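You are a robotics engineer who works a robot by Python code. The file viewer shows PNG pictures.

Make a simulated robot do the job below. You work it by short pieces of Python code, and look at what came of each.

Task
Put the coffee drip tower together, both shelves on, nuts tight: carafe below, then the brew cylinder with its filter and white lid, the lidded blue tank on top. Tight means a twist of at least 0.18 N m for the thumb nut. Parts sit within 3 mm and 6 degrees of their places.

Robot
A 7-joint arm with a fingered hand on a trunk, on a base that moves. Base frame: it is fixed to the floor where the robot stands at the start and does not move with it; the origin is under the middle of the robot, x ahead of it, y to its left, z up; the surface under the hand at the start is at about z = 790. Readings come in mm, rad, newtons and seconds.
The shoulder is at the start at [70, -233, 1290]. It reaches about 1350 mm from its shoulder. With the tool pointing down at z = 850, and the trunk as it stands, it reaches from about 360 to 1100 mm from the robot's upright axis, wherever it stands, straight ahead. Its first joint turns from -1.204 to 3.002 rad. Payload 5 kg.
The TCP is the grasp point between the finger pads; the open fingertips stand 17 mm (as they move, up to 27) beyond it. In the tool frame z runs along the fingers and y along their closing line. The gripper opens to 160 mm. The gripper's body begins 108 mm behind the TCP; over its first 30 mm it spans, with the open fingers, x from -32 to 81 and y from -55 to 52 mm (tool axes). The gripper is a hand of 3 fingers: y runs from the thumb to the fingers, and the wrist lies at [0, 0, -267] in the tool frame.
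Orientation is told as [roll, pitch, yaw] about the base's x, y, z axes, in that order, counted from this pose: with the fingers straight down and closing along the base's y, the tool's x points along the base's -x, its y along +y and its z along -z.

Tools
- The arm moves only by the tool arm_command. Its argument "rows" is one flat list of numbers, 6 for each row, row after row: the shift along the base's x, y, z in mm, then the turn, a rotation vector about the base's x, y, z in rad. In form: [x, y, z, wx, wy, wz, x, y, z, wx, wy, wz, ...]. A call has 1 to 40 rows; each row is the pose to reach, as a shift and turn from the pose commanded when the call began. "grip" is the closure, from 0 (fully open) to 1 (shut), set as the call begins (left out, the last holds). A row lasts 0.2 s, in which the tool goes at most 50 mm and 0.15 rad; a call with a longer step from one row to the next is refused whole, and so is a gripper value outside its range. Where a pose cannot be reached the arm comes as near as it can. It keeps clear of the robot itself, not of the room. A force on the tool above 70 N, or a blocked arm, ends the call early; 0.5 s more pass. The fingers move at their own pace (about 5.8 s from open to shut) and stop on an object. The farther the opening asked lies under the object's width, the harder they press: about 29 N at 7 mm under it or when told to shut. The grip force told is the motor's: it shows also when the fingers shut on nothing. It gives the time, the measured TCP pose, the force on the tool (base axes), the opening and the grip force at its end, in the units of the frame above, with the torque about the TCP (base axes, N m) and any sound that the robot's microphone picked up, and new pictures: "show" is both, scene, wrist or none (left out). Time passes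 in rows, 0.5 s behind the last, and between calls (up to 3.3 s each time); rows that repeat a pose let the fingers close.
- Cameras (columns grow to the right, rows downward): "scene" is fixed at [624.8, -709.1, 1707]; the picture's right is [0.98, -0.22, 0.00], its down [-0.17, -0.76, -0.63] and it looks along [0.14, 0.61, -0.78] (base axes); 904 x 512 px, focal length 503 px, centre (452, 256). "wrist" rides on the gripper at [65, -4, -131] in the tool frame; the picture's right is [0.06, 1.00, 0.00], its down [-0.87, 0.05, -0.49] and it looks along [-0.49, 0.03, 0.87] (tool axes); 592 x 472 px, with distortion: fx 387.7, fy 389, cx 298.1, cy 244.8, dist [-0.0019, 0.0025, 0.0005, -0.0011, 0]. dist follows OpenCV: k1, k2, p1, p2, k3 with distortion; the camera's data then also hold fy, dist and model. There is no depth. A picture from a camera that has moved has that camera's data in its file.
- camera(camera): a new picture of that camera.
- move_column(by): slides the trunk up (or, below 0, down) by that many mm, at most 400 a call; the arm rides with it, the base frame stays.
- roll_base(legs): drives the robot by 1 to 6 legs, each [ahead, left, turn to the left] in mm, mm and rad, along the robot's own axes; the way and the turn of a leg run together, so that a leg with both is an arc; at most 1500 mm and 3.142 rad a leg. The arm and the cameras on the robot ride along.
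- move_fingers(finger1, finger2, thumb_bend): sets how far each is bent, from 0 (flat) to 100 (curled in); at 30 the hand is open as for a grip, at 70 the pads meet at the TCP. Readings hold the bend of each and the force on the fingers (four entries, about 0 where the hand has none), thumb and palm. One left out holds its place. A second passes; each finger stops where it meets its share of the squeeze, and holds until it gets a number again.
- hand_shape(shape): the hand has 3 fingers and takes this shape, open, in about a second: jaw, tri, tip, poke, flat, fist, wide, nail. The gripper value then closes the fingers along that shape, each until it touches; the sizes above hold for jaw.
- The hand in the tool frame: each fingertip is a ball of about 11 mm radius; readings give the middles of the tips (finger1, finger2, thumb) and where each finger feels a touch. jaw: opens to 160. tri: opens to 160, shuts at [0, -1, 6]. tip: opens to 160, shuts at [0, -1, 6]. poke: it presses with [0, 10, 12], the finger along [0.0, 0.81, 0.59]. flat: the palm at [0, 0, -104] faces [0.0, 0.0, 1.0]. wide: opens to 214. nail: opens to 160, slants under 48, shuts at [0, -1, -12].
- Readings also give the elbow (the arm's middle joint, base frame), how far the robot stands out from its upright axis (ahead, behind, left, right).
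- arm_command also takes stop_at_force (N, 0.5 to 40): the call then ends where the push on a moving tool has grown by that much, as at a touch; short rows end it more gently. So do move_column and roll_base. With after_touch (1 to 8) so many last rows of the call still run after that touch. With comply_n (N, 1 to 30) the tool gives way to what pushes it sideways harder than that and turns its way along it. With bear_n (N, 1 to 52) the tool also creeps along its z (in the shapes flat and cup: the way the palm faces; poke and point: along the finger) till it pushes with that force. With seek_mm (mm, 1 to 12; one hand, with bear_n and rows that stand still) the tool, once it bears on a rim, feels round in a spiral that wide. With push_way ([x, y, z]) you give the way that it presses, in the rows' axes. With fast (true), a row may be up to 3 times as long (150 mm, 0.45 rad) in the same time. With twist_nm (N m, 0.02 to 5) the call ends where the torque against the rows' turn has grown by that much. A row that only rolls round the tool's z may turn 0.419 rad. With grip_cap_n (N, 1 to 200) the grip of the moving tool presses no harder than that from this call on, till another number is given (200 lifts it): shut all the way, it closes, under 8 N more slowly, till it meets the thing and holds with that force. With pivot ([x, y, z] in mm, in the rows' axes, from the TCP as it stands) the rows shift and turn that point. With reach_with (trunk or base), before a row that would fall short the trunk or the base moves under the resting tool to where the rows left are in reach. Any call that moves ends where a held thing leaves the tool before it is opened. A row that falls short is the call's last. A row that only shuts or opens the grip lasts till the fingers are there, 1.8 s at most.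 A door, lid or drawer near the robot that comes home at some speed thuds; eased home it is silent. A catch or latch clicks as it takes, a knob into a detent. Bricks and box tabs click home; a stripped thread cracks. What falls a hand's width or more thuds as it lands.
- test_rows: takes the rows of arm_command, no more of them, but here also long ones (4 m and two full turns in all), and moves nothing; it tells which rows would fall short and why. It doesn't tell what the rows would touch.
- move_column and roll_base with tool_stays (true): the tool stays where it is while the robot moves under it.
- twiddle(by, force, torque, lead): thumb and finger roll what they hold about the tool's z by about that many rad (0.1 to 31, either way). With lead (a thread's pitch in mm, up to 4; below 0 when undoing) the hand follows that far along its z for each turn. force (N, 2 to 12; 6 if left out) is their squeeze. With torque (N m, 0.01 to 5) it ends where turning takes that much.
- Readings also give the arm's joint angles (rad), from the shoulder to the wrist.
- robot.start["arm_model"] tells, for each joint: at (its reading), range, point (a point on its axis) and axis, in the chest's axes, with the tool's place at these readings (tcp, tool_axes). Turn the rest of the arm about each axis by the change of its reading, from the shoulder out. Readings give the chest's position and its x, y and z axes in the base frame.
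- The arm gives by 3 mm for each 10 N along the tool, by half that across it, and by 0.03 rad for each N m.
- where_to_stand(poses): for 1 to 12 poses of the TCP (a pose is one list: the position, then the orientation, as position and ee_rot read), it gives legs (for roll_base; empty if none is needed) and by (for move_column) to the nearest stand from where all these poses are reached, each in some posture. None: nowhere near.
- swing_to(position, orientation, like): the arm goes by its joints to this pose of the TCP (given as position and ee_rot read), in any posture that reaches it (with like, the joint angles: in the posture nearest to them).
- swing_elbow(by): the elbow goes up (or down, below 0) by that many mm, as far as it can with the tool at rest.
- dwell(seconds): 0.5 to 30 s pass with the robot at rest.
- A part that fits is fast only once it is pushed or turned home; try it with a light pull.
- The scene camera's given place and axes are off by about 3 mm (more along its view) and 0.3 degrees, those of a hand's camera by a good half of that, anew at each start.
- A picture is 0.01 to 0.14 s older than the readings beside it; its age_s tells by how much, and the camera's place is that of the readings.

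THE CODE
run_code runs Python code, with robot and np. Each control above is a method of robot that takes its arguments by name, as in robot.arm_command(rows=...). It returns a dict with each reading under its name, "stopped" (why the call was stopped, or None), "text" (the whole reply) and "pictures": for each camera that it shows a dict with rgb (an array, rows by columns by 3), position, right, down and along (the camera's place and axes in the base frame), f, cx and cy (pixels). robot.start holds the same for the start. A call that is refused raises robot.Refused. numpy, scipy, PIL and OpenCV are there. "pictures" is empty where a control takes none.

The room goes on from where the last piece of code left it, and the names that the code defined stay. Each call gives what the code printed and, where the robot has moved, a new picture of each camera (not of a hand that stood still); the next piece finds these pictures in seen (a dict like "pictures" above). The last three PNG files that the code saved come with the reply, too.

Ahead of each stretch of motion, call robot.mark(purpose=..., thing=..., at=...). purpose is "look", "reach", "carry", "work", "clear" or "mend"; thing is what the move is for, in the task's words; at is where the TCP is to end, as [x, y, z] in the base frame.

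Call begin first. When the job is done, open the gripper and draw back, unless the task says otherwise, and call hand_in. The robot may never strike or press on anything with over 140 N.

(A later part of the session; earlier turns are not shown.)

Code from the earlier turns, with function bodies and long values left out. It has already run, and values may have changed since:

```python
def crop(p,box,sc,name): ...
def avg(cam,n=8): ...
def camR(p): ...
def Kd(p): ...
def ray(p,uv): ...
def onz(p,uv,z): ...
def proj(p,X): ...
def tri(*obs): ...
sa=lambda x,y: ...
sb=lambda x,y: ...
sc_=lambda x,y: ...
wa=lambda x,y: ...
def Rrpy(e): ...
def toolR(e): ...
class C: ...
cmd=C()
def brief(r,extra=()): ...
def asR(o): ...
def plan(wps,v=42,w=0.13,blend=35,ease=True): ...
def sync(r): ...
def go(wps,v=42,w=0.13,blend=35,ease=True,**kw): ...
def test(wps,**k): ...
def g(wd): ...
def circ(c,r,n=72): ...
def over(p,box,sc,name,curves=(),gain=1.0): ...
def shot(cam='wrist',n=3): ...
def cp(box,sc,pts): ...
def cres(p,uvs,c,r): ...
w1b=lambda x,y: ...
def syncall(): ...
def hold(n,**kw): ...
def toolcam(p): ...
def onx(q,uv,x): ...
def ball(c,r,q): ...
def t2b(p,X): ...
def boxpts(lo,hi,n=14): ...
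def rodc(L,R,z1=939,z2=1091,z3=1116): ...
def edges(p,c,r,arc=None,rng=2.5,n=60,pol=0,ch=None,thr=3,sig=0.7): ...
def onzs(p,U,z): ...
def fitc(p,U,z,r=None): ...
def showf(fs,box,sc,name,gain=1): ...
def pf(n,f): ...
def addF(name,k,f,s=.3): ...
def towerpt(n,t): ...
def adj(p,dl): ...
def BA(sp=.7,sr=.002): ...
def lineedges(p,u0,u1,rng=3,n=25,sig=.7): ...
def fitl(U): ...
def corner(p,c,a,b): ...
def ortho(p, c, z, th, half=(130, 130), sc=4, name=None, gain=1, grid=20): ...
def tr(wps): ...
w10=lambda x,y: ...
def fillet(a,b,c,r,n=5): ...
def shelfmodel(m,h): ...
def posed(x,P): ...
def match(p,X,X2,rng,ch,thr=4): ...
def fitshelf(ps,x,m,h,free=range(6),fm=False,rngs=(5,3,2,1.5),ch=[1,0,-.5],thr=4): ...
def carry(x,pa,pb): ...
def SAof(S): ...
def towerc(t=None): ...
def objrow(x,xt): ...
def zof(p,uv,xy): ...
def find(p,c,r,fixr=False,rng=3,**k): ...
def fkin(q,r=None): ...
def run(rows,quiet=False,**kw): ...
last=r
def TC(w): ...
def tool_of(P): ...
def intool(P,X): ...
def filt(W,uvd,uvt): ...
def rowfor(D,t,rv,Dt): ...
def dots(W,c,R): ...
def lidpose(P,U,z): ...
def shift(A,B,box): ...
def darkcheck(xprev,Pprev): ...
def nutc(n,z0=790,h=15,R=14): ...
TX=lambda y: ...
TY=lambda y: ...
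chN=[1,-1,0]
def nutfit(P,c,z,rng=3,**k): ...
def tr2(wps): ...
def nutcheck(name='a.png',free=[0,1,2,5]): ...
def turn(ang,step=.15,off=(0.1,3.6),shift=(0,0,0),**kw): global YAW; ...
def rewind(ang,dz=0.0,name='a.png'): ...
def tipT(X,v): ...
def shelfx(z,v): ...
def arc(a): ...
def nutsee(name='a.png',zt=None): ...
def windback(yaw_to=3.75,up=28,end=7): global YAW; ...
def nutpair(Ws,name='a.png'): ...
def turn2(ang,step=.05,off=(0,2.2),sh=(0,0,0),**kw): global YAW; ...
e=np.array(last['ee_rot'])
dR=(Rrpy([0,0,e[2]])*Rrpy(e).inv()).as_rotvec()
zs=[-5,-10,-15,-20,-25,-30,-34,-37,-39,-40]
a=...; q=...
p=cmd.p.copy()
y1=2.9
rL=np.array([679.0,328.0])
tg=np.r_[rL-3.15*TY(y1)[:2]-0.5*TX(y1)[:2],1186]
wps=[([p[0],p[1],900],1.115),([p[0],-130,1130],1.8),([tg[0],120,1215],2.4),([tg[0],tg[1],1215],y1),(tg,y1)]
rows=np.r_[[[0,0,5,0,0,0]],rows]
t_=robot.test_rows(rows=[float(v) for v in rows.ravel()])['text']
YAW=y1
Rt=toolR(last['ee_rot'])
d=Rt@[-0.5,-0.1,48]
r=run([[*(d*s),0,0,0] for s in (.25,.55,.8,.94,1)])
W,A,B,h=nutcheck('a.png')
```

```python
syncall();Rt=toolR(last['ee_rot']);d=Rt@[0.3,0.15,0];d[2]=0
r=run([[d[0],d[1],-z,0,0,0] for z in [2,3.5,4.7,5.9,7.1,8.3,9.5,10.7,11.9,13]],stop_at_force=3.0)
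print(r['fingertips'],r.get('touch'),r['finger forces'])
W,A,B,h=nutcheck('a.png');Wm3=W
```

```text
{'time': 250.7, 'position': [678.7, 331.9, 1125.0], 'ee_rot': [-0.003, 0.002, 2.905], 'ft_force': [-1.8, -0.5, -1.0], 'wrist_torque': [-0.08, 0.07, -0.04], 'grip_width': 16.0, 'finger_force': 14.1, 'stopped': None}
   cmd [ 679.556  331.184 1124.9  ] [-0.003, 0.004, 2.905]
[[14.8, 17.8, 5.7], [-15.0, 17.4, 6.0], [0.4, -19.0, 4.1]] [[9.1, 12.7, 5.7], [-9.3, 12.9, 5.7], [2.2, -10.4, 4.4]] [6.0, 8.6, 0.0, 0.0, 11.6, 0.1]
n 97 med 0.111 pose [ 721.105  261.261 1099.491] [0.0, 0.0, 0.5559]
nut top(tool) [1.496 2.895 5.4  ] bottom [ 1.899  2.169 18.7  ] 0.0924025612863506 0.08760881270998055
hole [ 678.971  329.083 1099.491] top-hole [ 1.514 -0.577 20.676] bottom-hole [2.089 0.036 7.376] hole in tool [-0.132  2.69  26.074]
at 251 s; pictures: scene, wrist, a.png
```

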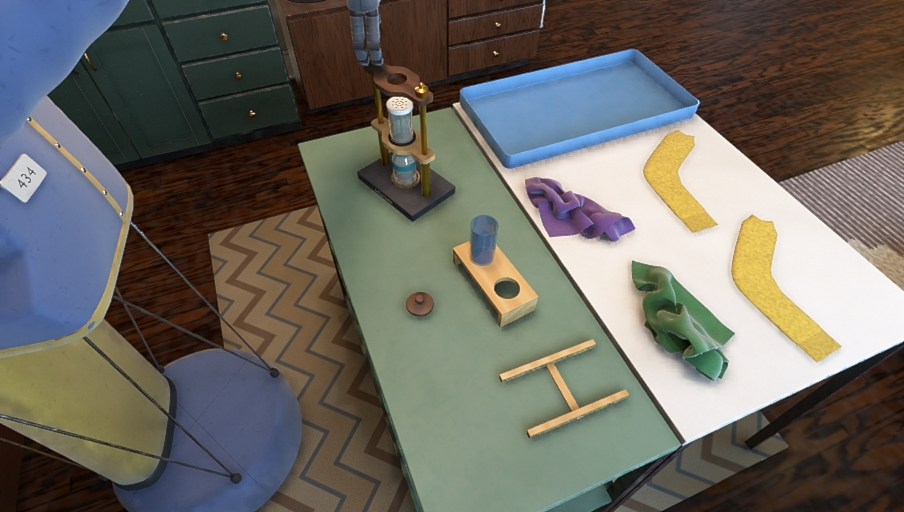

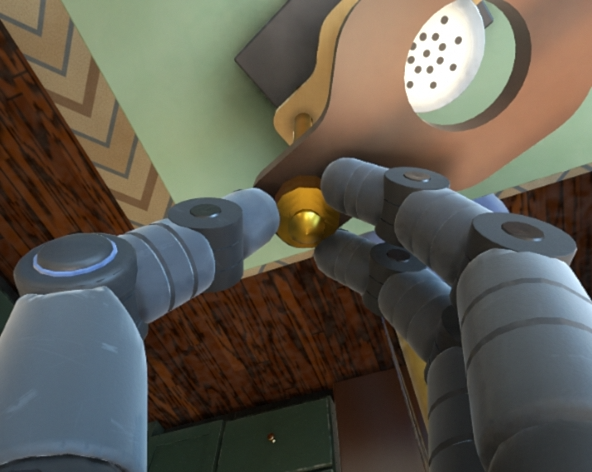

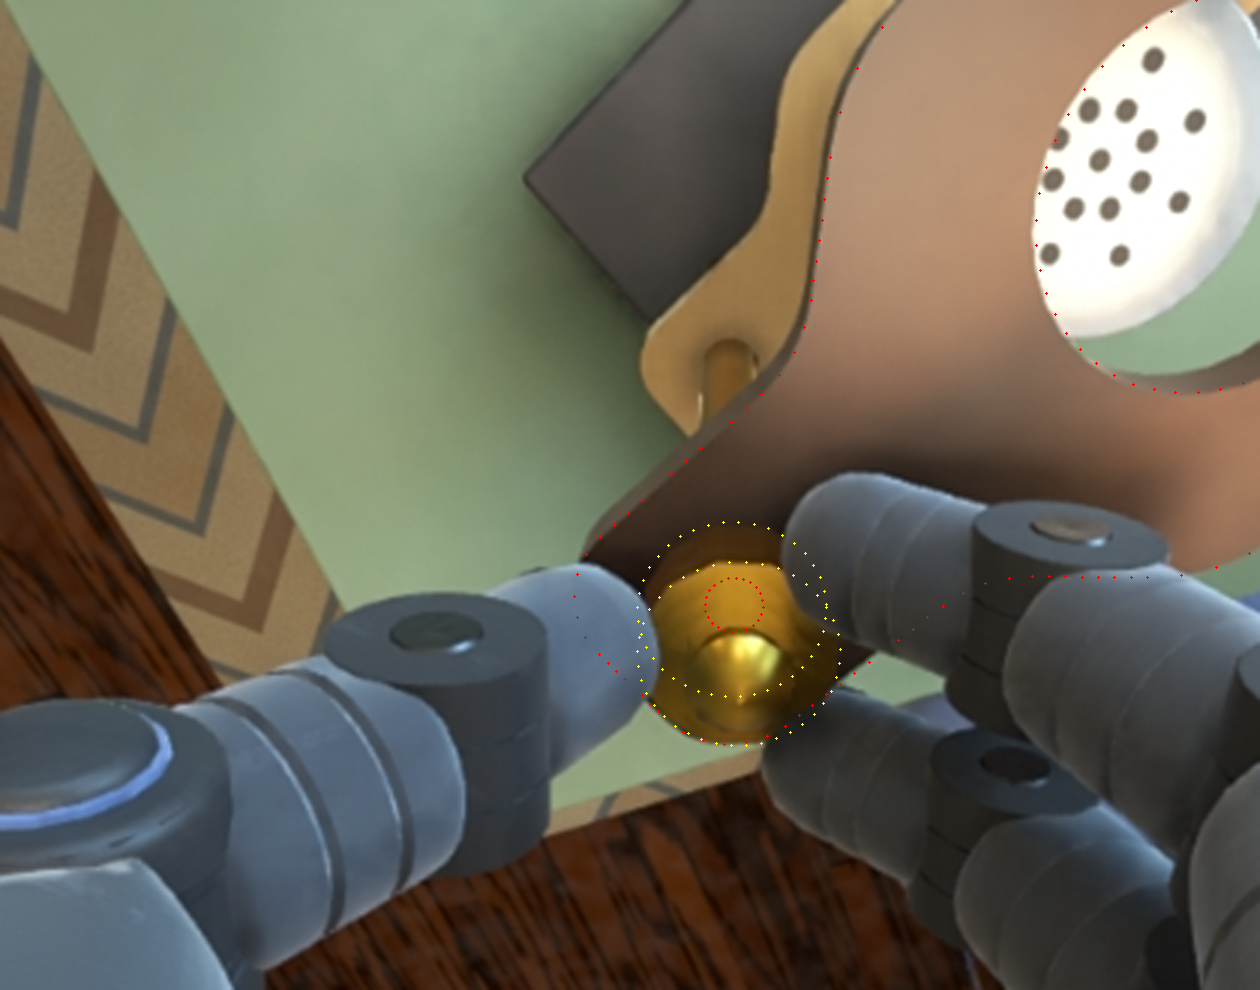

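```python
robot.mark(purpose='work',thing='thumb nut',at=[677,328,1123])
S_pre=shot('scene')
r=turn(-4.15,step=.14,off=(0.2,3.0),shift=(-0.4,-0.1,0),bear_n=2,twist_nm=0.2)
S=shot('scene');print(shift(S_pre,S,(355,150,460,222)))
W,A,B,h=nutcheck('a.png');Wm4=W;nutpair([Wm3,Wm4],'b.png');print([l for l in r['text'].split('\n') if 'allow' in l])
```

```text
{'time': 257.1, 'position': [677.4, 326.2, 1124.3], 'ee_rot': [-0.001, 0.003, -1.251], 'ft_force': [-0.9, 0.2, 1.5], 'wrist_torque': [0.04, -0.02, 0.02], 'grip_width': 15.6, 'finger_force': 14.2, 'stopped': None}
   cmd [ 677.4  326.2 1124.3] [-0.001, 0.003, -1.251]
turned -4.156 yaw -1.256 dz -0.7 nut axis [ 680.2  327.3 1124.3] [1.969, -0.19, -1.689, 1.323, -1.478, 0.436, 2.759]
[[14.8, 17.8, 5.7], [-15.0, 17.4, 6.0], [0.4, -19.0, 4.1]] [[8.8, 12.1, 6.2], [-9.4, 13.0, 5.9], [2.6, -9.7, 5.3]] [7.7, 7.6, 0.0, 0.0, 13.5, 0.1]
(array([-0.05,  0.11], dtype=float32), 0.988)
n 131 med 0.198 pose [ 721.349  260.296 1099.743] [0.0, 0.0, 0.5456]
nut top(tool) [1.497 2.865 5.4  ] bottom [ 1.467  1.742 18.7  ] 0.10676256098721204 0.09809187447595402
hole [ 679.913  328.547 1099.743] top-hole [-0.388  0.653 19.852] bottom-hole [-1.452  0.298  6.552] hole in tool [ 0.71   3.024 25.251]
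["joints allow a turn about the tool's z of: [0.175, -3.665]"]
at 257 s; pictures: scene, wrist, a.png, b.png
```

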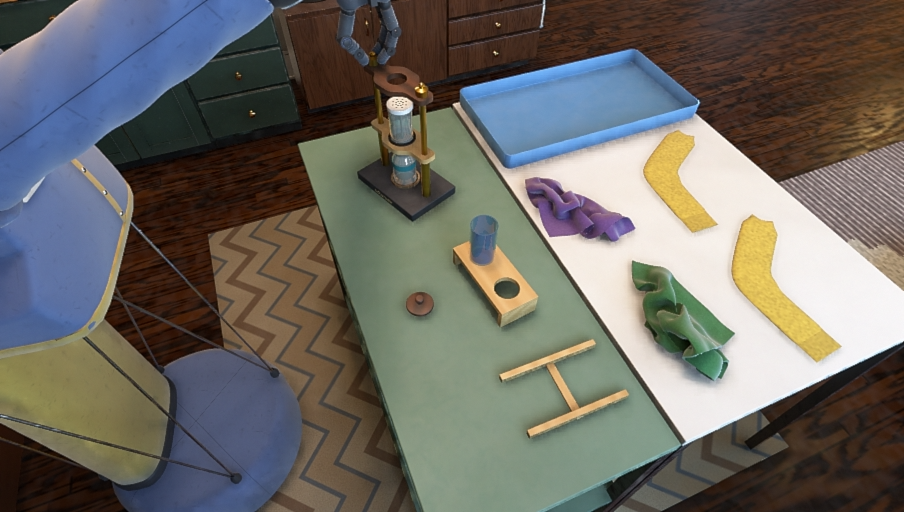

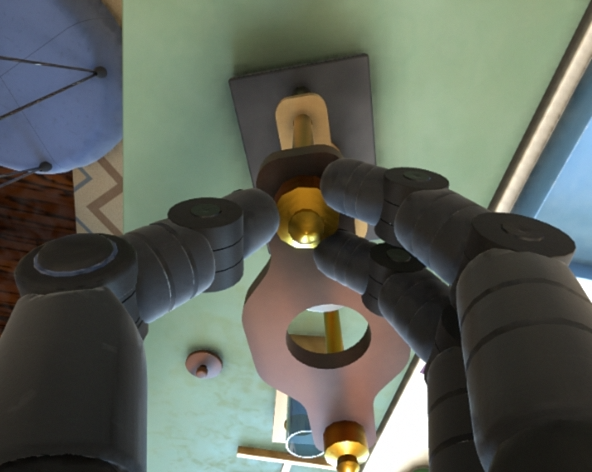

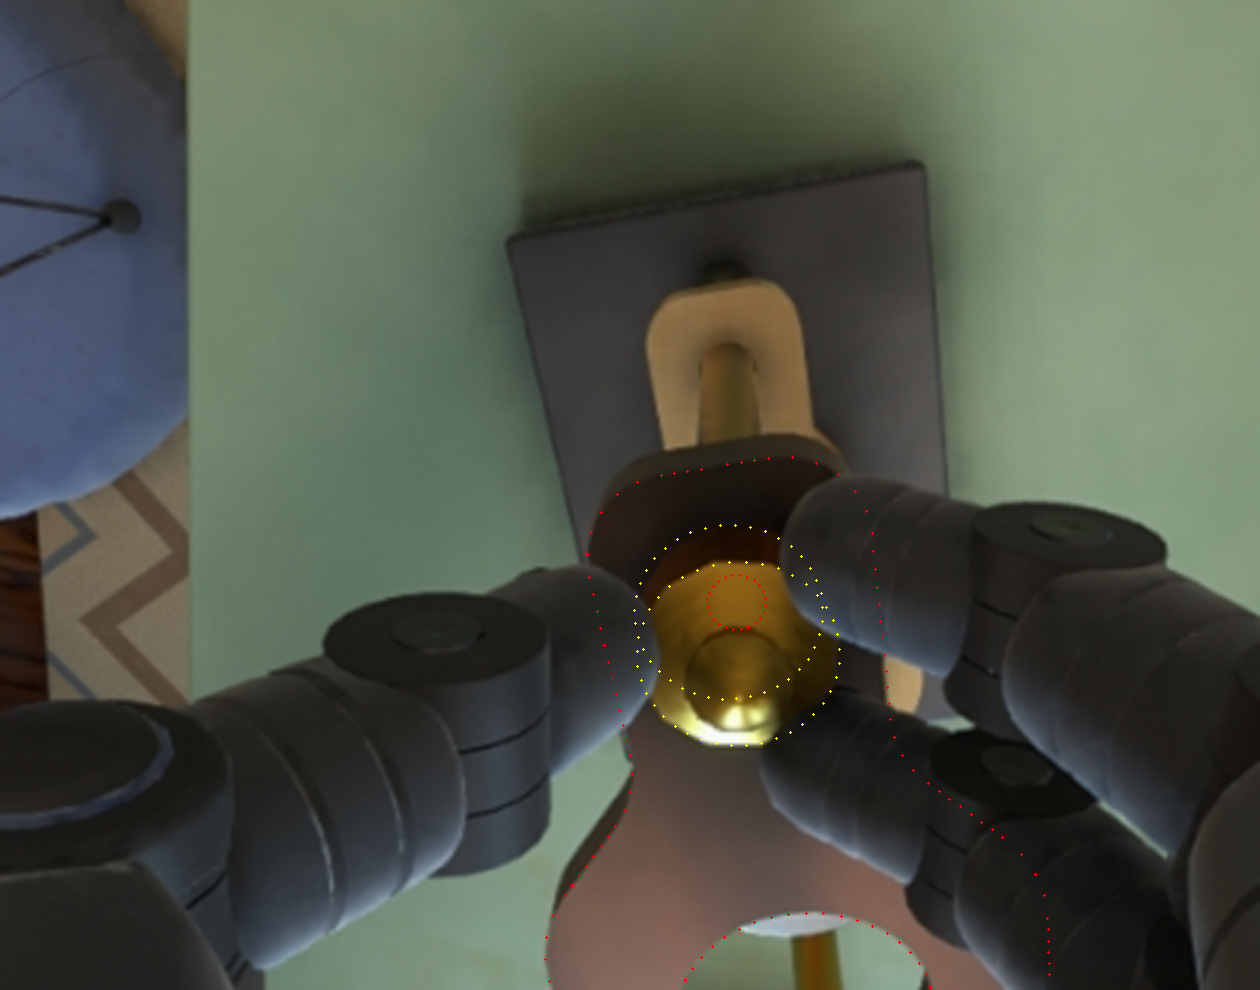

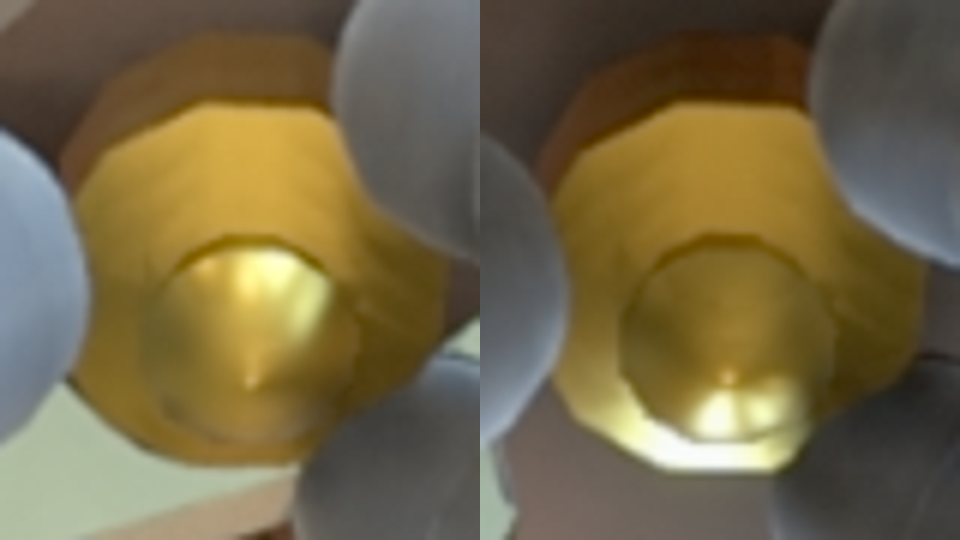

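```python
def windback(yaw_to=3.75,up=28,end=7):
    global YAW
    syncall();y0=last['ee_rot'][2];j0=last['joint angles'][6];ang=yaw_to-YAW
    pv=toolR(last['ee_rot'])@[0,3.0,0]
    zs=[0.5,2,6,13,21,up];as_=[0,0,0,0.03,0.12,0.26]
    ze=[up-5,up-11,end+4,end];ae=[ang-0.17,ang-0.05,ang,ang]
    a0,a1=0.26,ang-0.31;n=int(np.ceil((a1-a0)/0.33))
    mid=[a0+(a1-a0)*(i+1)/n for i in range(n)]
    rows=[[0,0,z,0,0,a] for z,a in zip(zs+[up]*n+ze,as_+mid+ae)]
    t_=robot.test_rows(rows=[float(v) for v in np.ravel(rows)])['text']
    assert t_.startswith('every'),t_
    r=run(rows,grip=g(41),pivot=[float(v) for v in pv])
    dj=-(r['joint angles'][6]-j0);dy=r['ee_rot'][2]-y0;dy+=2*np.pi*np.round((dj-dy)/(2*np.pi));YAW+=dy
    print('YAW',YAW,r['joint angles'],r.get('touch'));syncall()
    return r
r=windback(3.75)
W,h,a=nutsee('a.png',zt=4.2)
S=shot('scene');print(shift(S_pre,S,(355,150,460,222)))
```

```text
{'time': 263.2, 'position': [677.7, 329.4, 1129.6], 'ee_rot': [-0.004, 0.008, -2.524], 'ft_force': [-0.3, 0.2, 0.6], 'wrist_torque': [0.03, 0.0, 0.0], 'grip_width': 39.8, 'finger_force': 0.0, 'stopped': None}
   cmd [ 677.4  326.2 1131.3] [-0.001, 0.003, -2.5282]
YAW 3.7541853071795868 [2.318, -0.278, -2.152, 1.443, -0.815, 0.805, -1.934] None
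n 62 med 0.142 pose [ 720.258  261.219 1098.856] [0.0, 0.0, 0.5485]
hole in tool [-0.025  2.097 31.028] nut top [-0.266  2.411 13.528] 13.2 gap by axis 4.7 gap by size 4.7
(array([-0.  , -0.02], dtype=float32), 0.996)
at 263 s; pictures: scene, wrist, a.png
```

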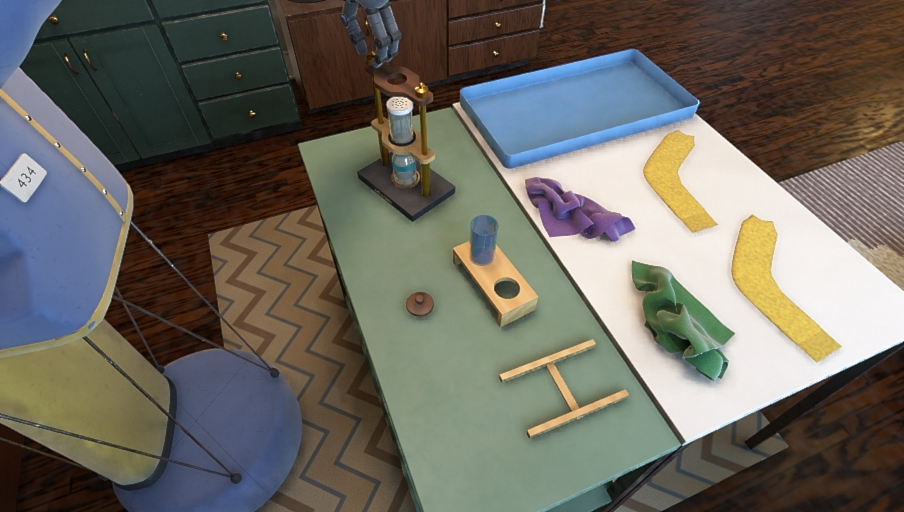

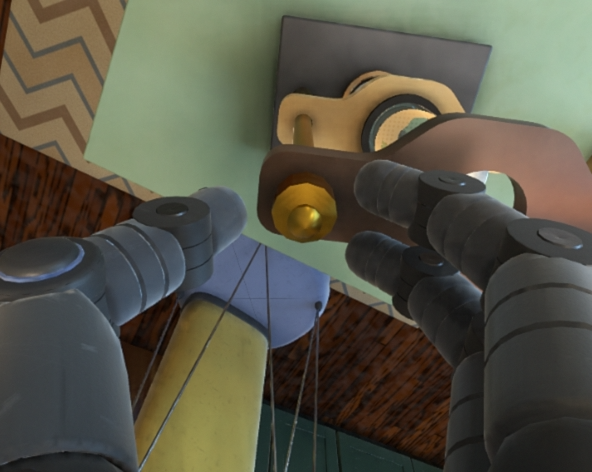

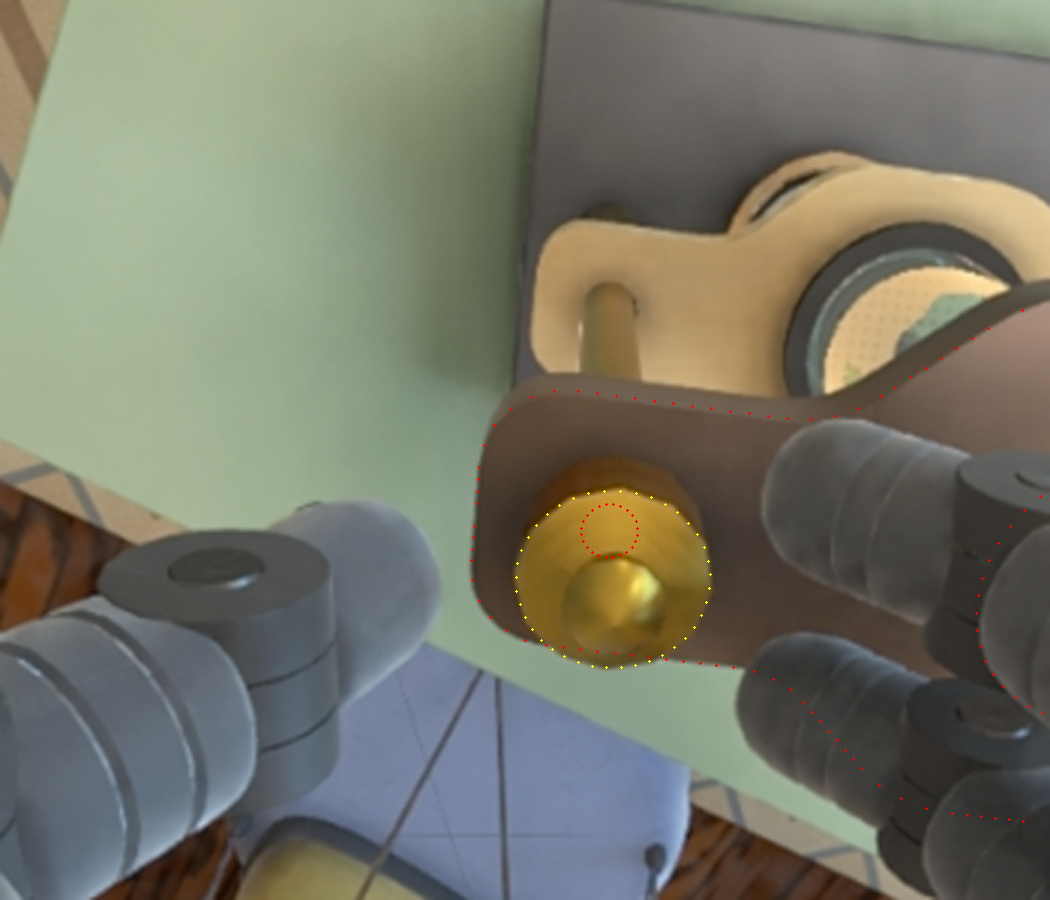

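```python
def take(h,a,zs,cap=18,n=6):
    Rt=toolR(last['ee_rot']);d=Rt@[a['c'][0]-0.1,a['c'][1]-3.0,h[2]-zs]
    r=run([[*(d/2),0,0,0]]+[[*d,0,0,0]]*n,grip=g(2),grip_cap_n=cap)
    print(r['fingertips'],r.get('touch'),r['finger forces'])
    T=r.get('touch');ok=T is not None and all(t is not None and t[2]<10 for t in T) and np.linalg.norm(r['ft_force'][:2])<4.5
    return r,ok
r,ok=take(h,a,24.4)
Wm5=shot()
if ok:
    r=turn(-5.0,step=.14,off=(0.1,3.0),bear_n=2,twist_nm=0.2)
    S=shot('scene');print(shift(S_pre,S,(355,150,460,222)))
W,A,B,h=nutcheck('a.png');nutpair([Wm5,W],'a.png')
```

```text
{'time': 265.1, 'position': [677.4, 330.0, 1124.3], 'ee_rot': [-0.003, 0.008, -2.524], 'ft_force': [-1.3, 0.3, -1.5], 'wrist_torque': [-0.03, -0.03, 0.0], 'grip_width': 15.2, 'finger_force': 14.0, 'stopped': None}
   cmd [ 677.089  329.72  1122.971] [-0.004, 0.008, -2.524]
  !! mean force: [0.09, -0.83, 0.09]
[[15.7, 19.4, 6.1], [-15.1, 18.3, 7.8], [-0.4, -19.3, 4.9]] [[8.9, 12.6, 6.2], [-7.6, 12.3, 7.1], [1.9, -9.9, 5.3]] [5.9, 6.5, 0.0, 0.0, 11.2, 0.0]
{'time': 272.7, 'position': [677.3, 326.4, 1121.3], 'ee_rot': [-0.001, 0.005, -1.242], 'ft_force': [1.0, -0.5, 1.4], 'wrist_torque': [0.01, -0.06, 0.04], 'grip_width': 14.3, 'finger_force': 17.7, 'stopped': None}
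   cmd [ 677.3  326.4 1121.3] [-0.001, 0.005, -1.242]
turned -5.001 yaw -1.247 dz -3.0 nut axis [ 680.1  327.5 1121.3] [1.962, -0.187, -1.686, 1.328, -1.478, 0.429, 2.754]
[[15.7, 19.4, 6.1], [-14.8, 16.6, 6.9], [-0.2, -18.1, 5.0]] [[9.2, 12.9, 6.2], [-7.7, 13.1, 7.3], [1.8, -9.6, 4.9]] [10.6, 10.7, 0.0, 0.0, 16.5, 0.1]
(array([-0.07,  0.15], dtype=float32), 0.985)
n 130 med 0.205 pose [ 720.352  261.308 1099.897] [0.0, 0.0, 0.5465]
nut top(tool) [1.559 3.417 5.4  ] bottom [ 1.918  4.597 18.7  ] 0.1022345464670753 0.16651797772590982
hole [ 678.856  329.523 1099.897] top-hole [-0.432 -0.19  17.145] bottom-hole [0.542 0.587 3.847] hole in tool [ 1.52   3.895 22.545]
at 273 s; pictures: scene, wrist, a.png
```

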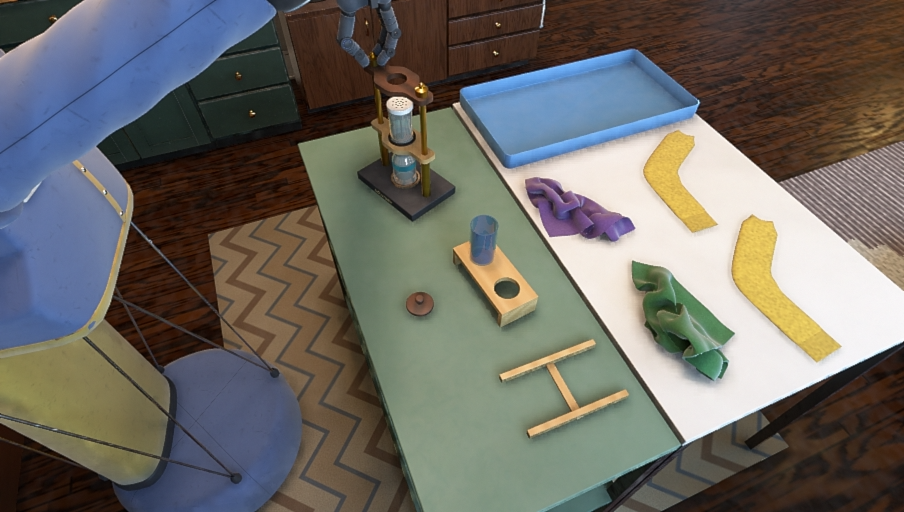

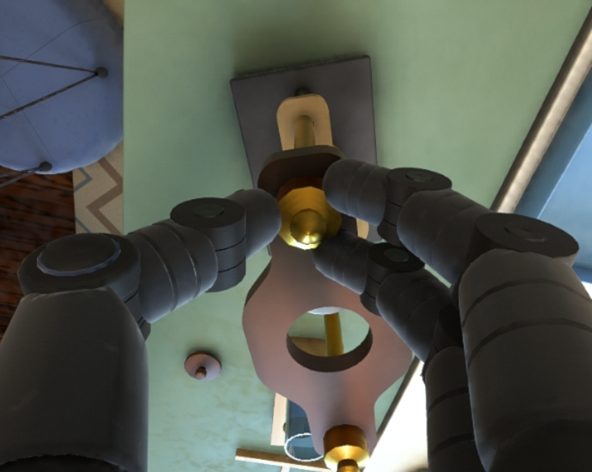

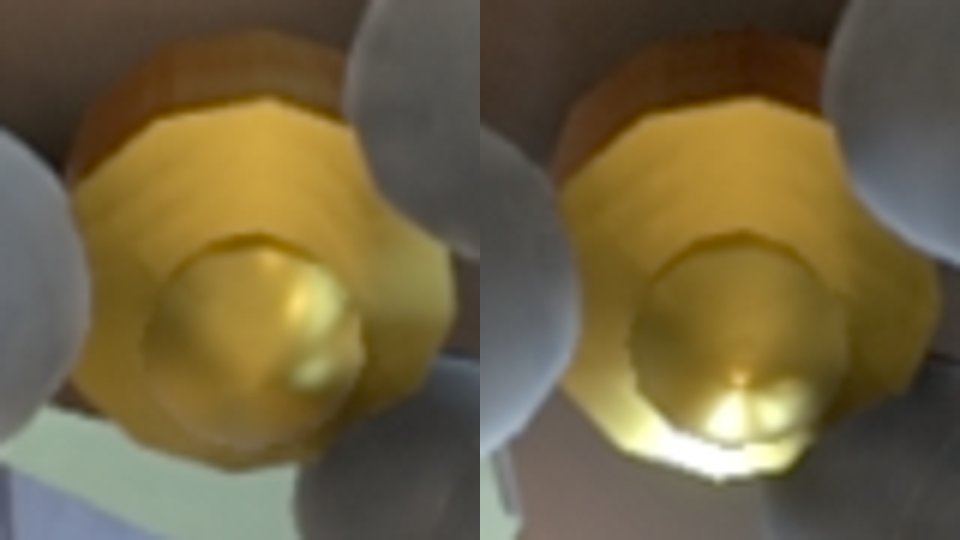

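```python
r=windback(3.75)
W,h,a=nutsee('a.png',zt=3.5)
r,ok=take(h,a,23.8,cap=20)
Wm6=shot()
if ok:
    r=turn(-5.0,step=.14,off=(0.1,3.0),bear_n=2,twist_nm=0.2)
    S=shot('scene');print(shift(S_pre,S,(355,150,460,222)))
W,A,B,h=nutcheck('b.png');nutpair([Wm6,W],'b.png')
```

```text
{'time': 278.7, 'position': [677.4, 330.2, 1128.1], 'ee_rot': [-0.005, 0.005, -2.529], 'ft_force': [0.0, -0.4, 0.5], 'wrist_torque': [-0.02, 0.01, 0.0], 'grip_width': 40.7, 'finger_force': 0.0, 'stopped': None}
   cmd [ 677.3  326.4 1128.3] [-0.001, 0.005, -2.5282]
YAW 3.749185307179587 [2.313, -0.278, -2.15, 1.445, -0.817, 0.801, -1.929] None
n 65 med 0.115 pose [ 721.807  260.755 1099.258] [0.0, 0.0, 0.5489]
hole in tool [ 1.054  2.604 29.043] nut top [ 0.934  2.987 12.243] 13.17 gap by axis 3.8 gap by size 3.8
{'time': 280.5, 'position': [677.9, 330.5, 1123.2], 'ee_rot': [0.0, 0.005, -2.529], 'ft_force': [-0.7, 0.1, 0.3], 'wrist_torque': [-0.04, 0.01, 0.04], 'grip_width': 16.5, 'finger_force': 15.6, 'stopped': None}
   cmd [ 678.081  330.727 1122.861] [-0.005, 0.005, -2.529]
  !! mean force: [-0.07, 0.08, 0.26]
[[15.5, 18.3, 5.4], [-14.9, 18.9, 6.2], [0.3, -19.4, 3.9]] [[8.3, 12.2, 6.2], [-8.8, 12.7, 6.3], [0.8, -9.8, 4.0]] [6.2, 6.2, 0.0, 0.0, 12.9, 0.1]
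{'time': 288.1, 'position': [676.7, 326.1, 1121.7], 'ee_rot': [0.0, 0.006, -1.243], 'ft_force': [-3.3, 0.6, 2.2], 'wrist_torque': [0.02, -0.04, 0.05], 'grip_width': 15.4, 'finger_force': 20.1, 'stopped': None}
   cmd [ 676.7  326.1 1121.7] [-0.0, 0.006, -1.243]
turned -4.997 yaw -1.248 dz -1.5 nut axis [ 679.5  327.2 1121.7] [1.958, -0.187, -1.684, 1.325, -1.478, 0.429, 2.752]
[[15.5, 18.3, 5.4], [-14.9, 18.0, 5.4], [0.3, -19.4, 3.9]] [[8.2, 12.8, 6.2], [-9.4, 12.6, 5.7], [1.8, -10.0, 3.7]] [10.8, 8.6, 0.1, 0.0, 20.2, 0.0]
(array([-0.05,  0.13], dtype=float32), 0.987)
n 134 med 0.2 pose [ 720.184  259.29  1098.234] [0.0, 0.0, 0.5453]
nut top(tool) [1.062 3.141 5.4  ] bottom [ 1.155  2.061 18.7  ] 0.112376819549727 0.08107948296459533
hole [ 678.77   327.554 1098.234] top-hole [-0.365  0.254 16.999] bottom-hole [-1.461  0.09   3.701] hole in tool [ 0.571  3.418 22.396]
at 288 s; pictures: scene, wrist, a.png, b.png
```

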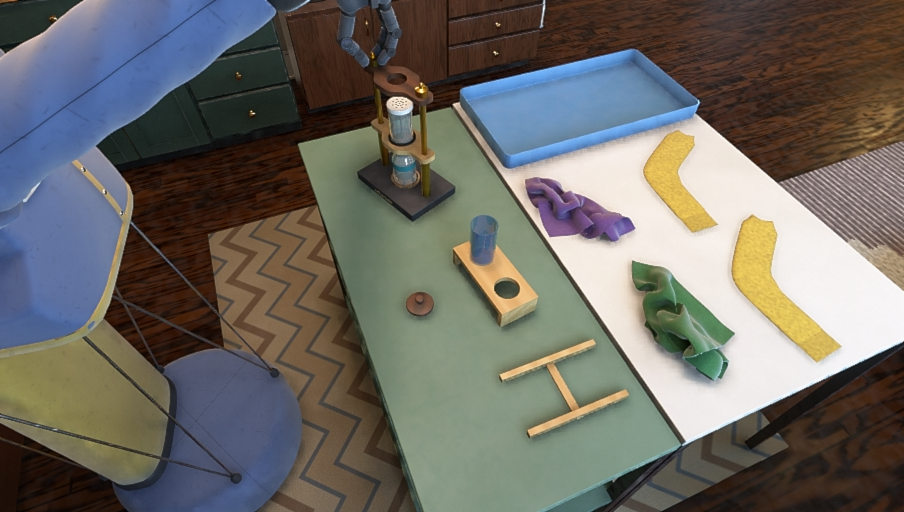

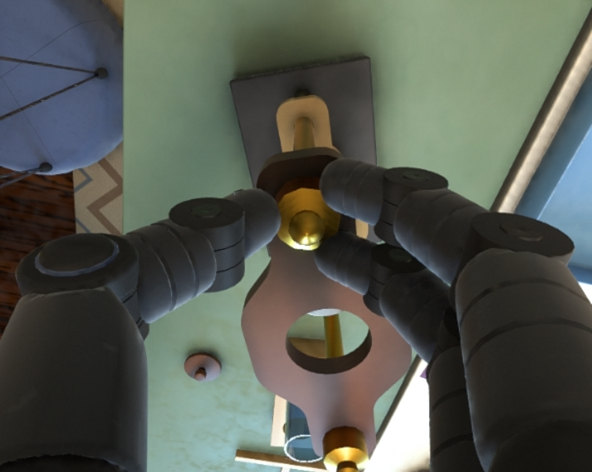

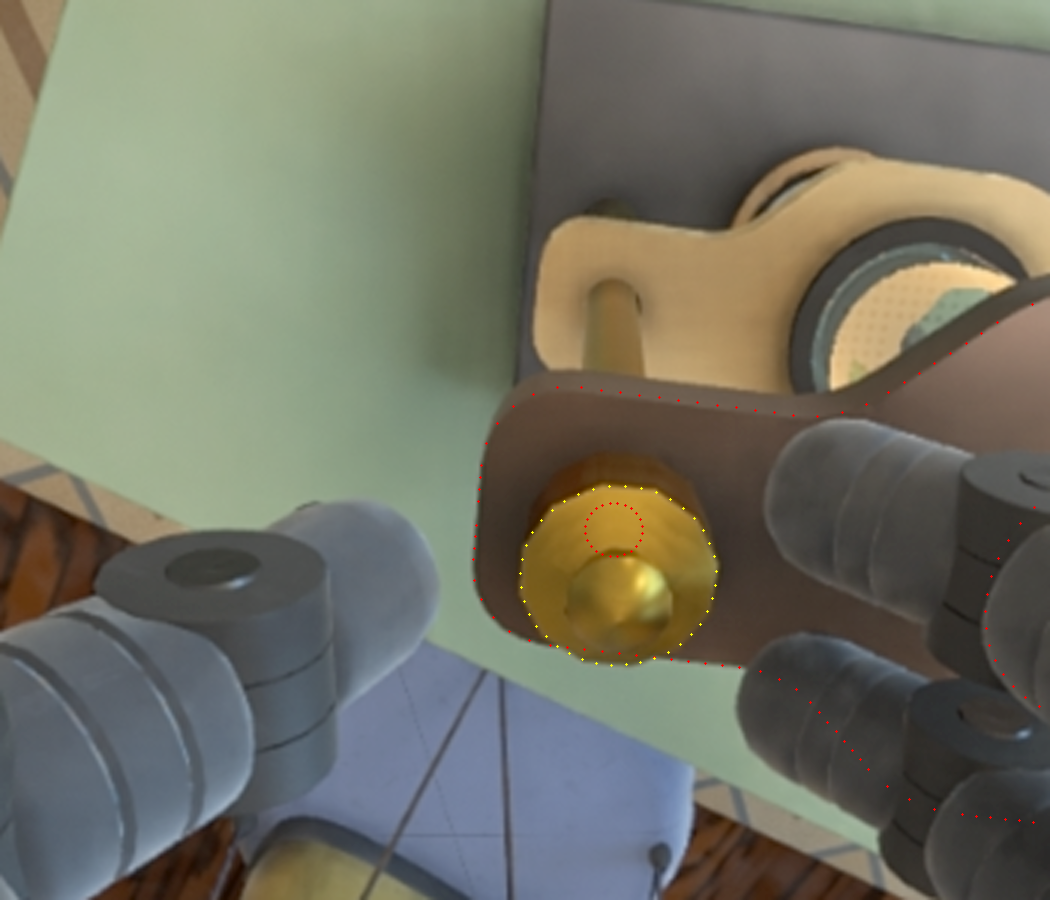

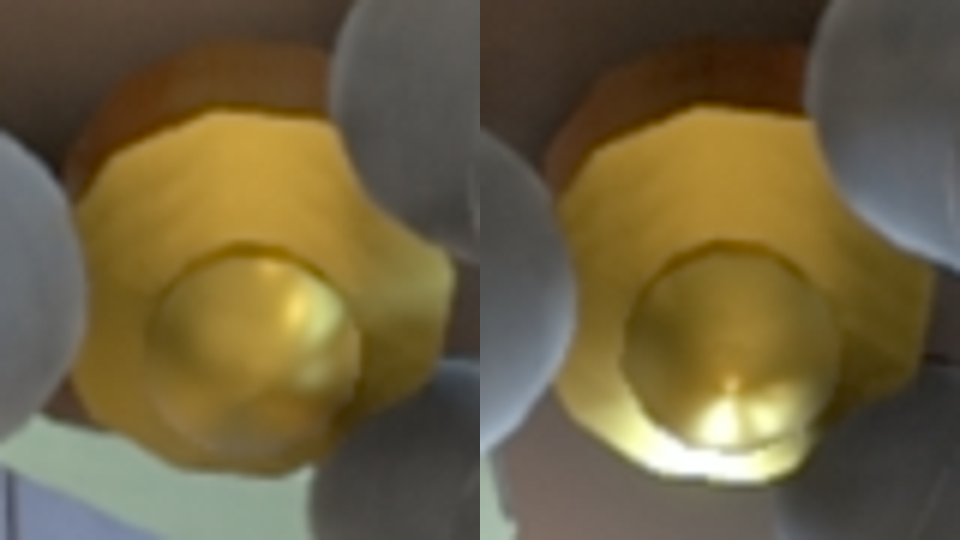

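```python
r=windback(3.85)
W,h,a=nutsee('a.png',zt=2.6)
r,ok=take(h,a,22.9,cap=28,n=7)
Wm7=shot()
if ok:
    r=turn(-5.1,step=.135,off=(0.1,3.0),bear_n=2,twist_nm=0.27)
    S=shot('scene');print(shift(S_pre,S,(355,150,460,222)))
W,A,B,h=nutcheck('b.png');nutpair([Wm7,W],'b.png');Wm8=W
```

```text
{'time': 294.7, 'position': [677.1, 329.1, 1128.0], 'ee_rot': [-0.002, 0.005, -2.43], 'ft_force': [0.0, 0.8, 0.2], 'wrist_torque': [-0.02, 0.02, 0.03], 'grip_width': 41.3, 'finger_force': 0.1, 'stopped': None}
   cmd [ 676.7  326.1 1128.7] [-0.0, 0.006, -2.4282]
YAW 3.848185307179586 [2.325, -0.281, -2.168, 1.449, -0.785, 0.81, -2.009] None
n 58 med 0.114 pose [ 720.657  260.773 1098.924] [0.0, 0.0, 0.5498]
hole in tool [ 0.458  1.609 29.198] nut top [ 0.434  1.986 13.298] 13.19 gap by axis 2.7 gap by size 3.0
{'time': 296.8, 'position': [677.0, 330.9, 1120.9], 'ee_rot': [-0.002, 0.005, -2.43], 'ft_force': [-0.9, -0.6, 1.4], 'wrist_torque': [-0.03, 0.01, 0.05], 'grip_width': 15.6, 'finger_force': 24.1, 'stopped': None}
   cmd [ 676.706  330.116 1121.705] [-0.002, 0.005, -2.43]
  !! mean force: [-0.08, -0.31, 0.02]
[[14.9, 18.1, 5.9], [-14.9, 18.4, 5.5], [0.2, -18.9, 4.7]] [[9.3, 11.5, 6.0], [-9.9, 13.0, 6.0], [1.0, -9.3, 4.7]] [9.4, 11.2, 0.0, 0.0, 19.8, 0.0]
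{'time': 304.8, 'position': [675.5, 327.2, 1119.9], 'ee_rot': [0.0, 0.002, -1.244], 'ft_force': [-2.4, -2.1, 0.8], 'wrist_torque': [-0.06, -0.07, 0.12], 'grip_width': 15.3, 'finger_force': 27.7, 'stopped': None}
   cmd [ 675.5  327.2 1119.9] [0.0, 0.002, -1.244]
turned -5.097 yaw -1.249 dz -1.0 nut axis [ 678.3  328.3 1119.9] [1.962, -0.192, -1.689, 1.321, -1.478, 0.429, 2.756]
[[14.8, 17.1, 6.2], [-14.9, 18.4, 5.5], [0.2, -18.9, 4.7]] [[10.2, 10.4, 6.5], [-12.1, 13.4, 9.3], [1.2, -9.7, 3.3]] [13.5, 19.7, 0.0, 0.0, 28.9, 0.0]
(array([-0.05,  0.1 ], dtype=float32), 0.988)
n 131 med 0.194 pose [ 720.873  260.435 1098.116] [0.0, 0.0, 0.5478]
nut top(tool) [-0.114  3.336  5.4  ] bottom [ 0.183  3.527 18.7  ] 0.09412133759958596 0.11821687085720711
hole [ 679.291  328.597 1098.116] top-hole [-0.288  0.113 15.735] bottom-hole [-0.206  0.496  2.437] hole in tool [-0.36   3.561 21.135]
at 305 s; pictures: scene, wrist, a.png, b.png
```

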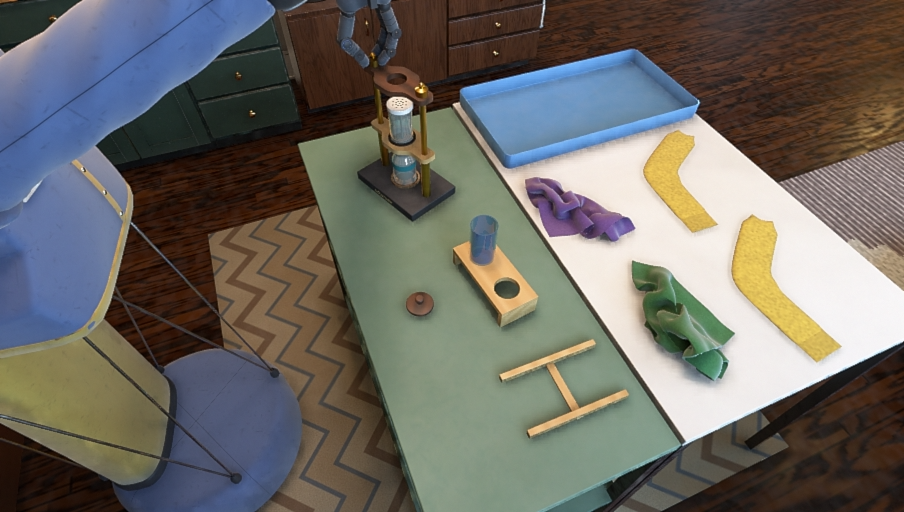

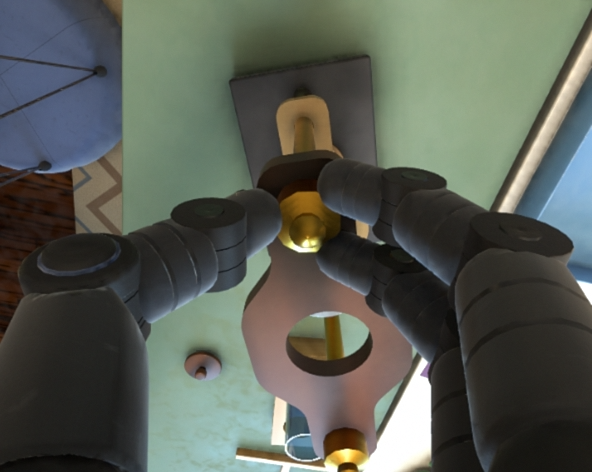

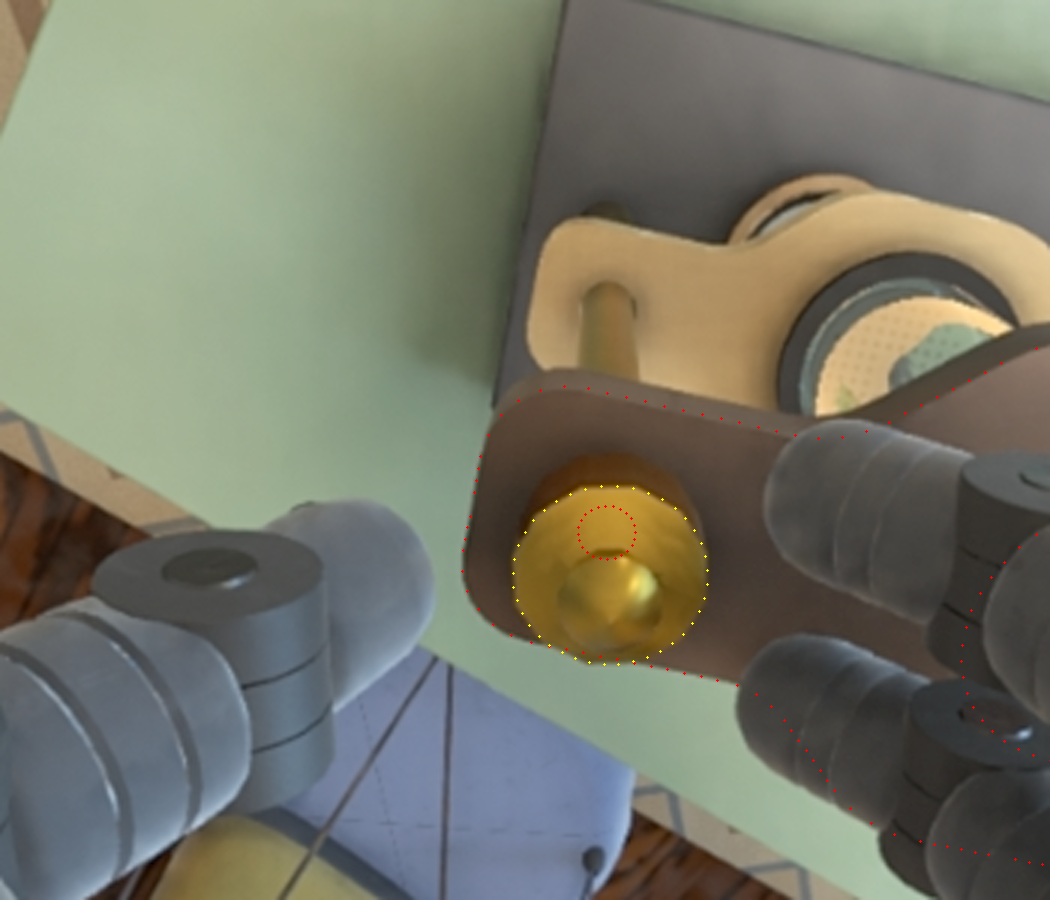

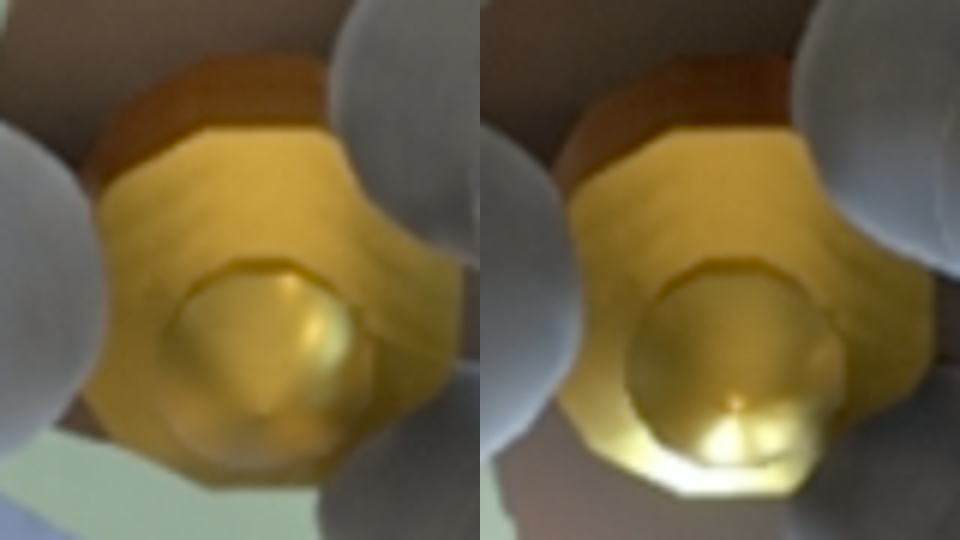

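```python
r=windback(1.9)
W,h,a=nutsee('a.png',zt=1.7)
r,ok=take(h,a,22.4,cap=200,n=7)
W,A,B,h=nutcheck('b.png');Wm9=W;print(ok)
```

```text
{'time': 309.6, 'position': [681.2, 331.2, 1126.5], 'ee_rot': [-0.002, 0.007, 1.904], 'ft_force': [-0.2, 0.0, 0.7], 'wrist_torque': [-0.02, 0.01, -0.02], 'grip_width': 41.0, 'finger_force': 0.1, 'stopped': None}
   cmd [ 675.5  327.2 1126.9] [-0.0, 0.002, 1.905]
YAW 1.8989999999999996 [2.32, -0.297, -2.178, 1.428, -0.798, 0.822, -0.075] None
n 98 med 0.202 pose [ 720.773  261.092 1099.14 ] [0.0, 0.0, 0.5557]
hole in tool [ 0.543  3.826 27.439] nut top [ 1.55   3.752 12.439] 13.27 gap by axis -0.5 gap by size 3.0
{'time': 311.7, 'position': [682.9, 329.5, 1120.6], 'ee_rot': [-0.001, 0.005, 1.901], 'ft_force': [0.5, 0.9, -0.5], 'wrist_torque': [0.01, 0.03, 0.04], 'grip_width': 16.3, 'finger_force': 20.7, 'stopped': None}
   cmd [ 680.985  329.554 1121.47 ] [-0.002, 0.007, 1.904]
  !! mean force: [-0.1, 0.42, 0.39]
[[15.5, 18.7, 5.8], [-14.2, 17.9, 5.3], [-0.1, -18.2, 3.3]] [[9.7, 12.2, 5.7], [-9.7, 12.7, 5.9], [0.8, -10.0, 4.5]] [10.4, 10.0, 0.0, 0.0, 19.9, 0.0]
n 72 med 0.199 pose [ 721.038  261.327 1098.864] [0.0, 0.0, 0.5588]
nut top(tool) [1.245 3.225 5.4  ] bottom [ 1.493  3.89  18.7  ] 0.11004834397358021 0.13464575915017996
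hole [ 678.709  329.027 1098.864] top-hole [ 0.784 -1.369 15.956] bottom-hole [ 0.282 -1.895  2.656] hole in tool [-0.406  3.542 21.345]
True
at 312 s; pictures: scene, wrist, a.png, b.png
```

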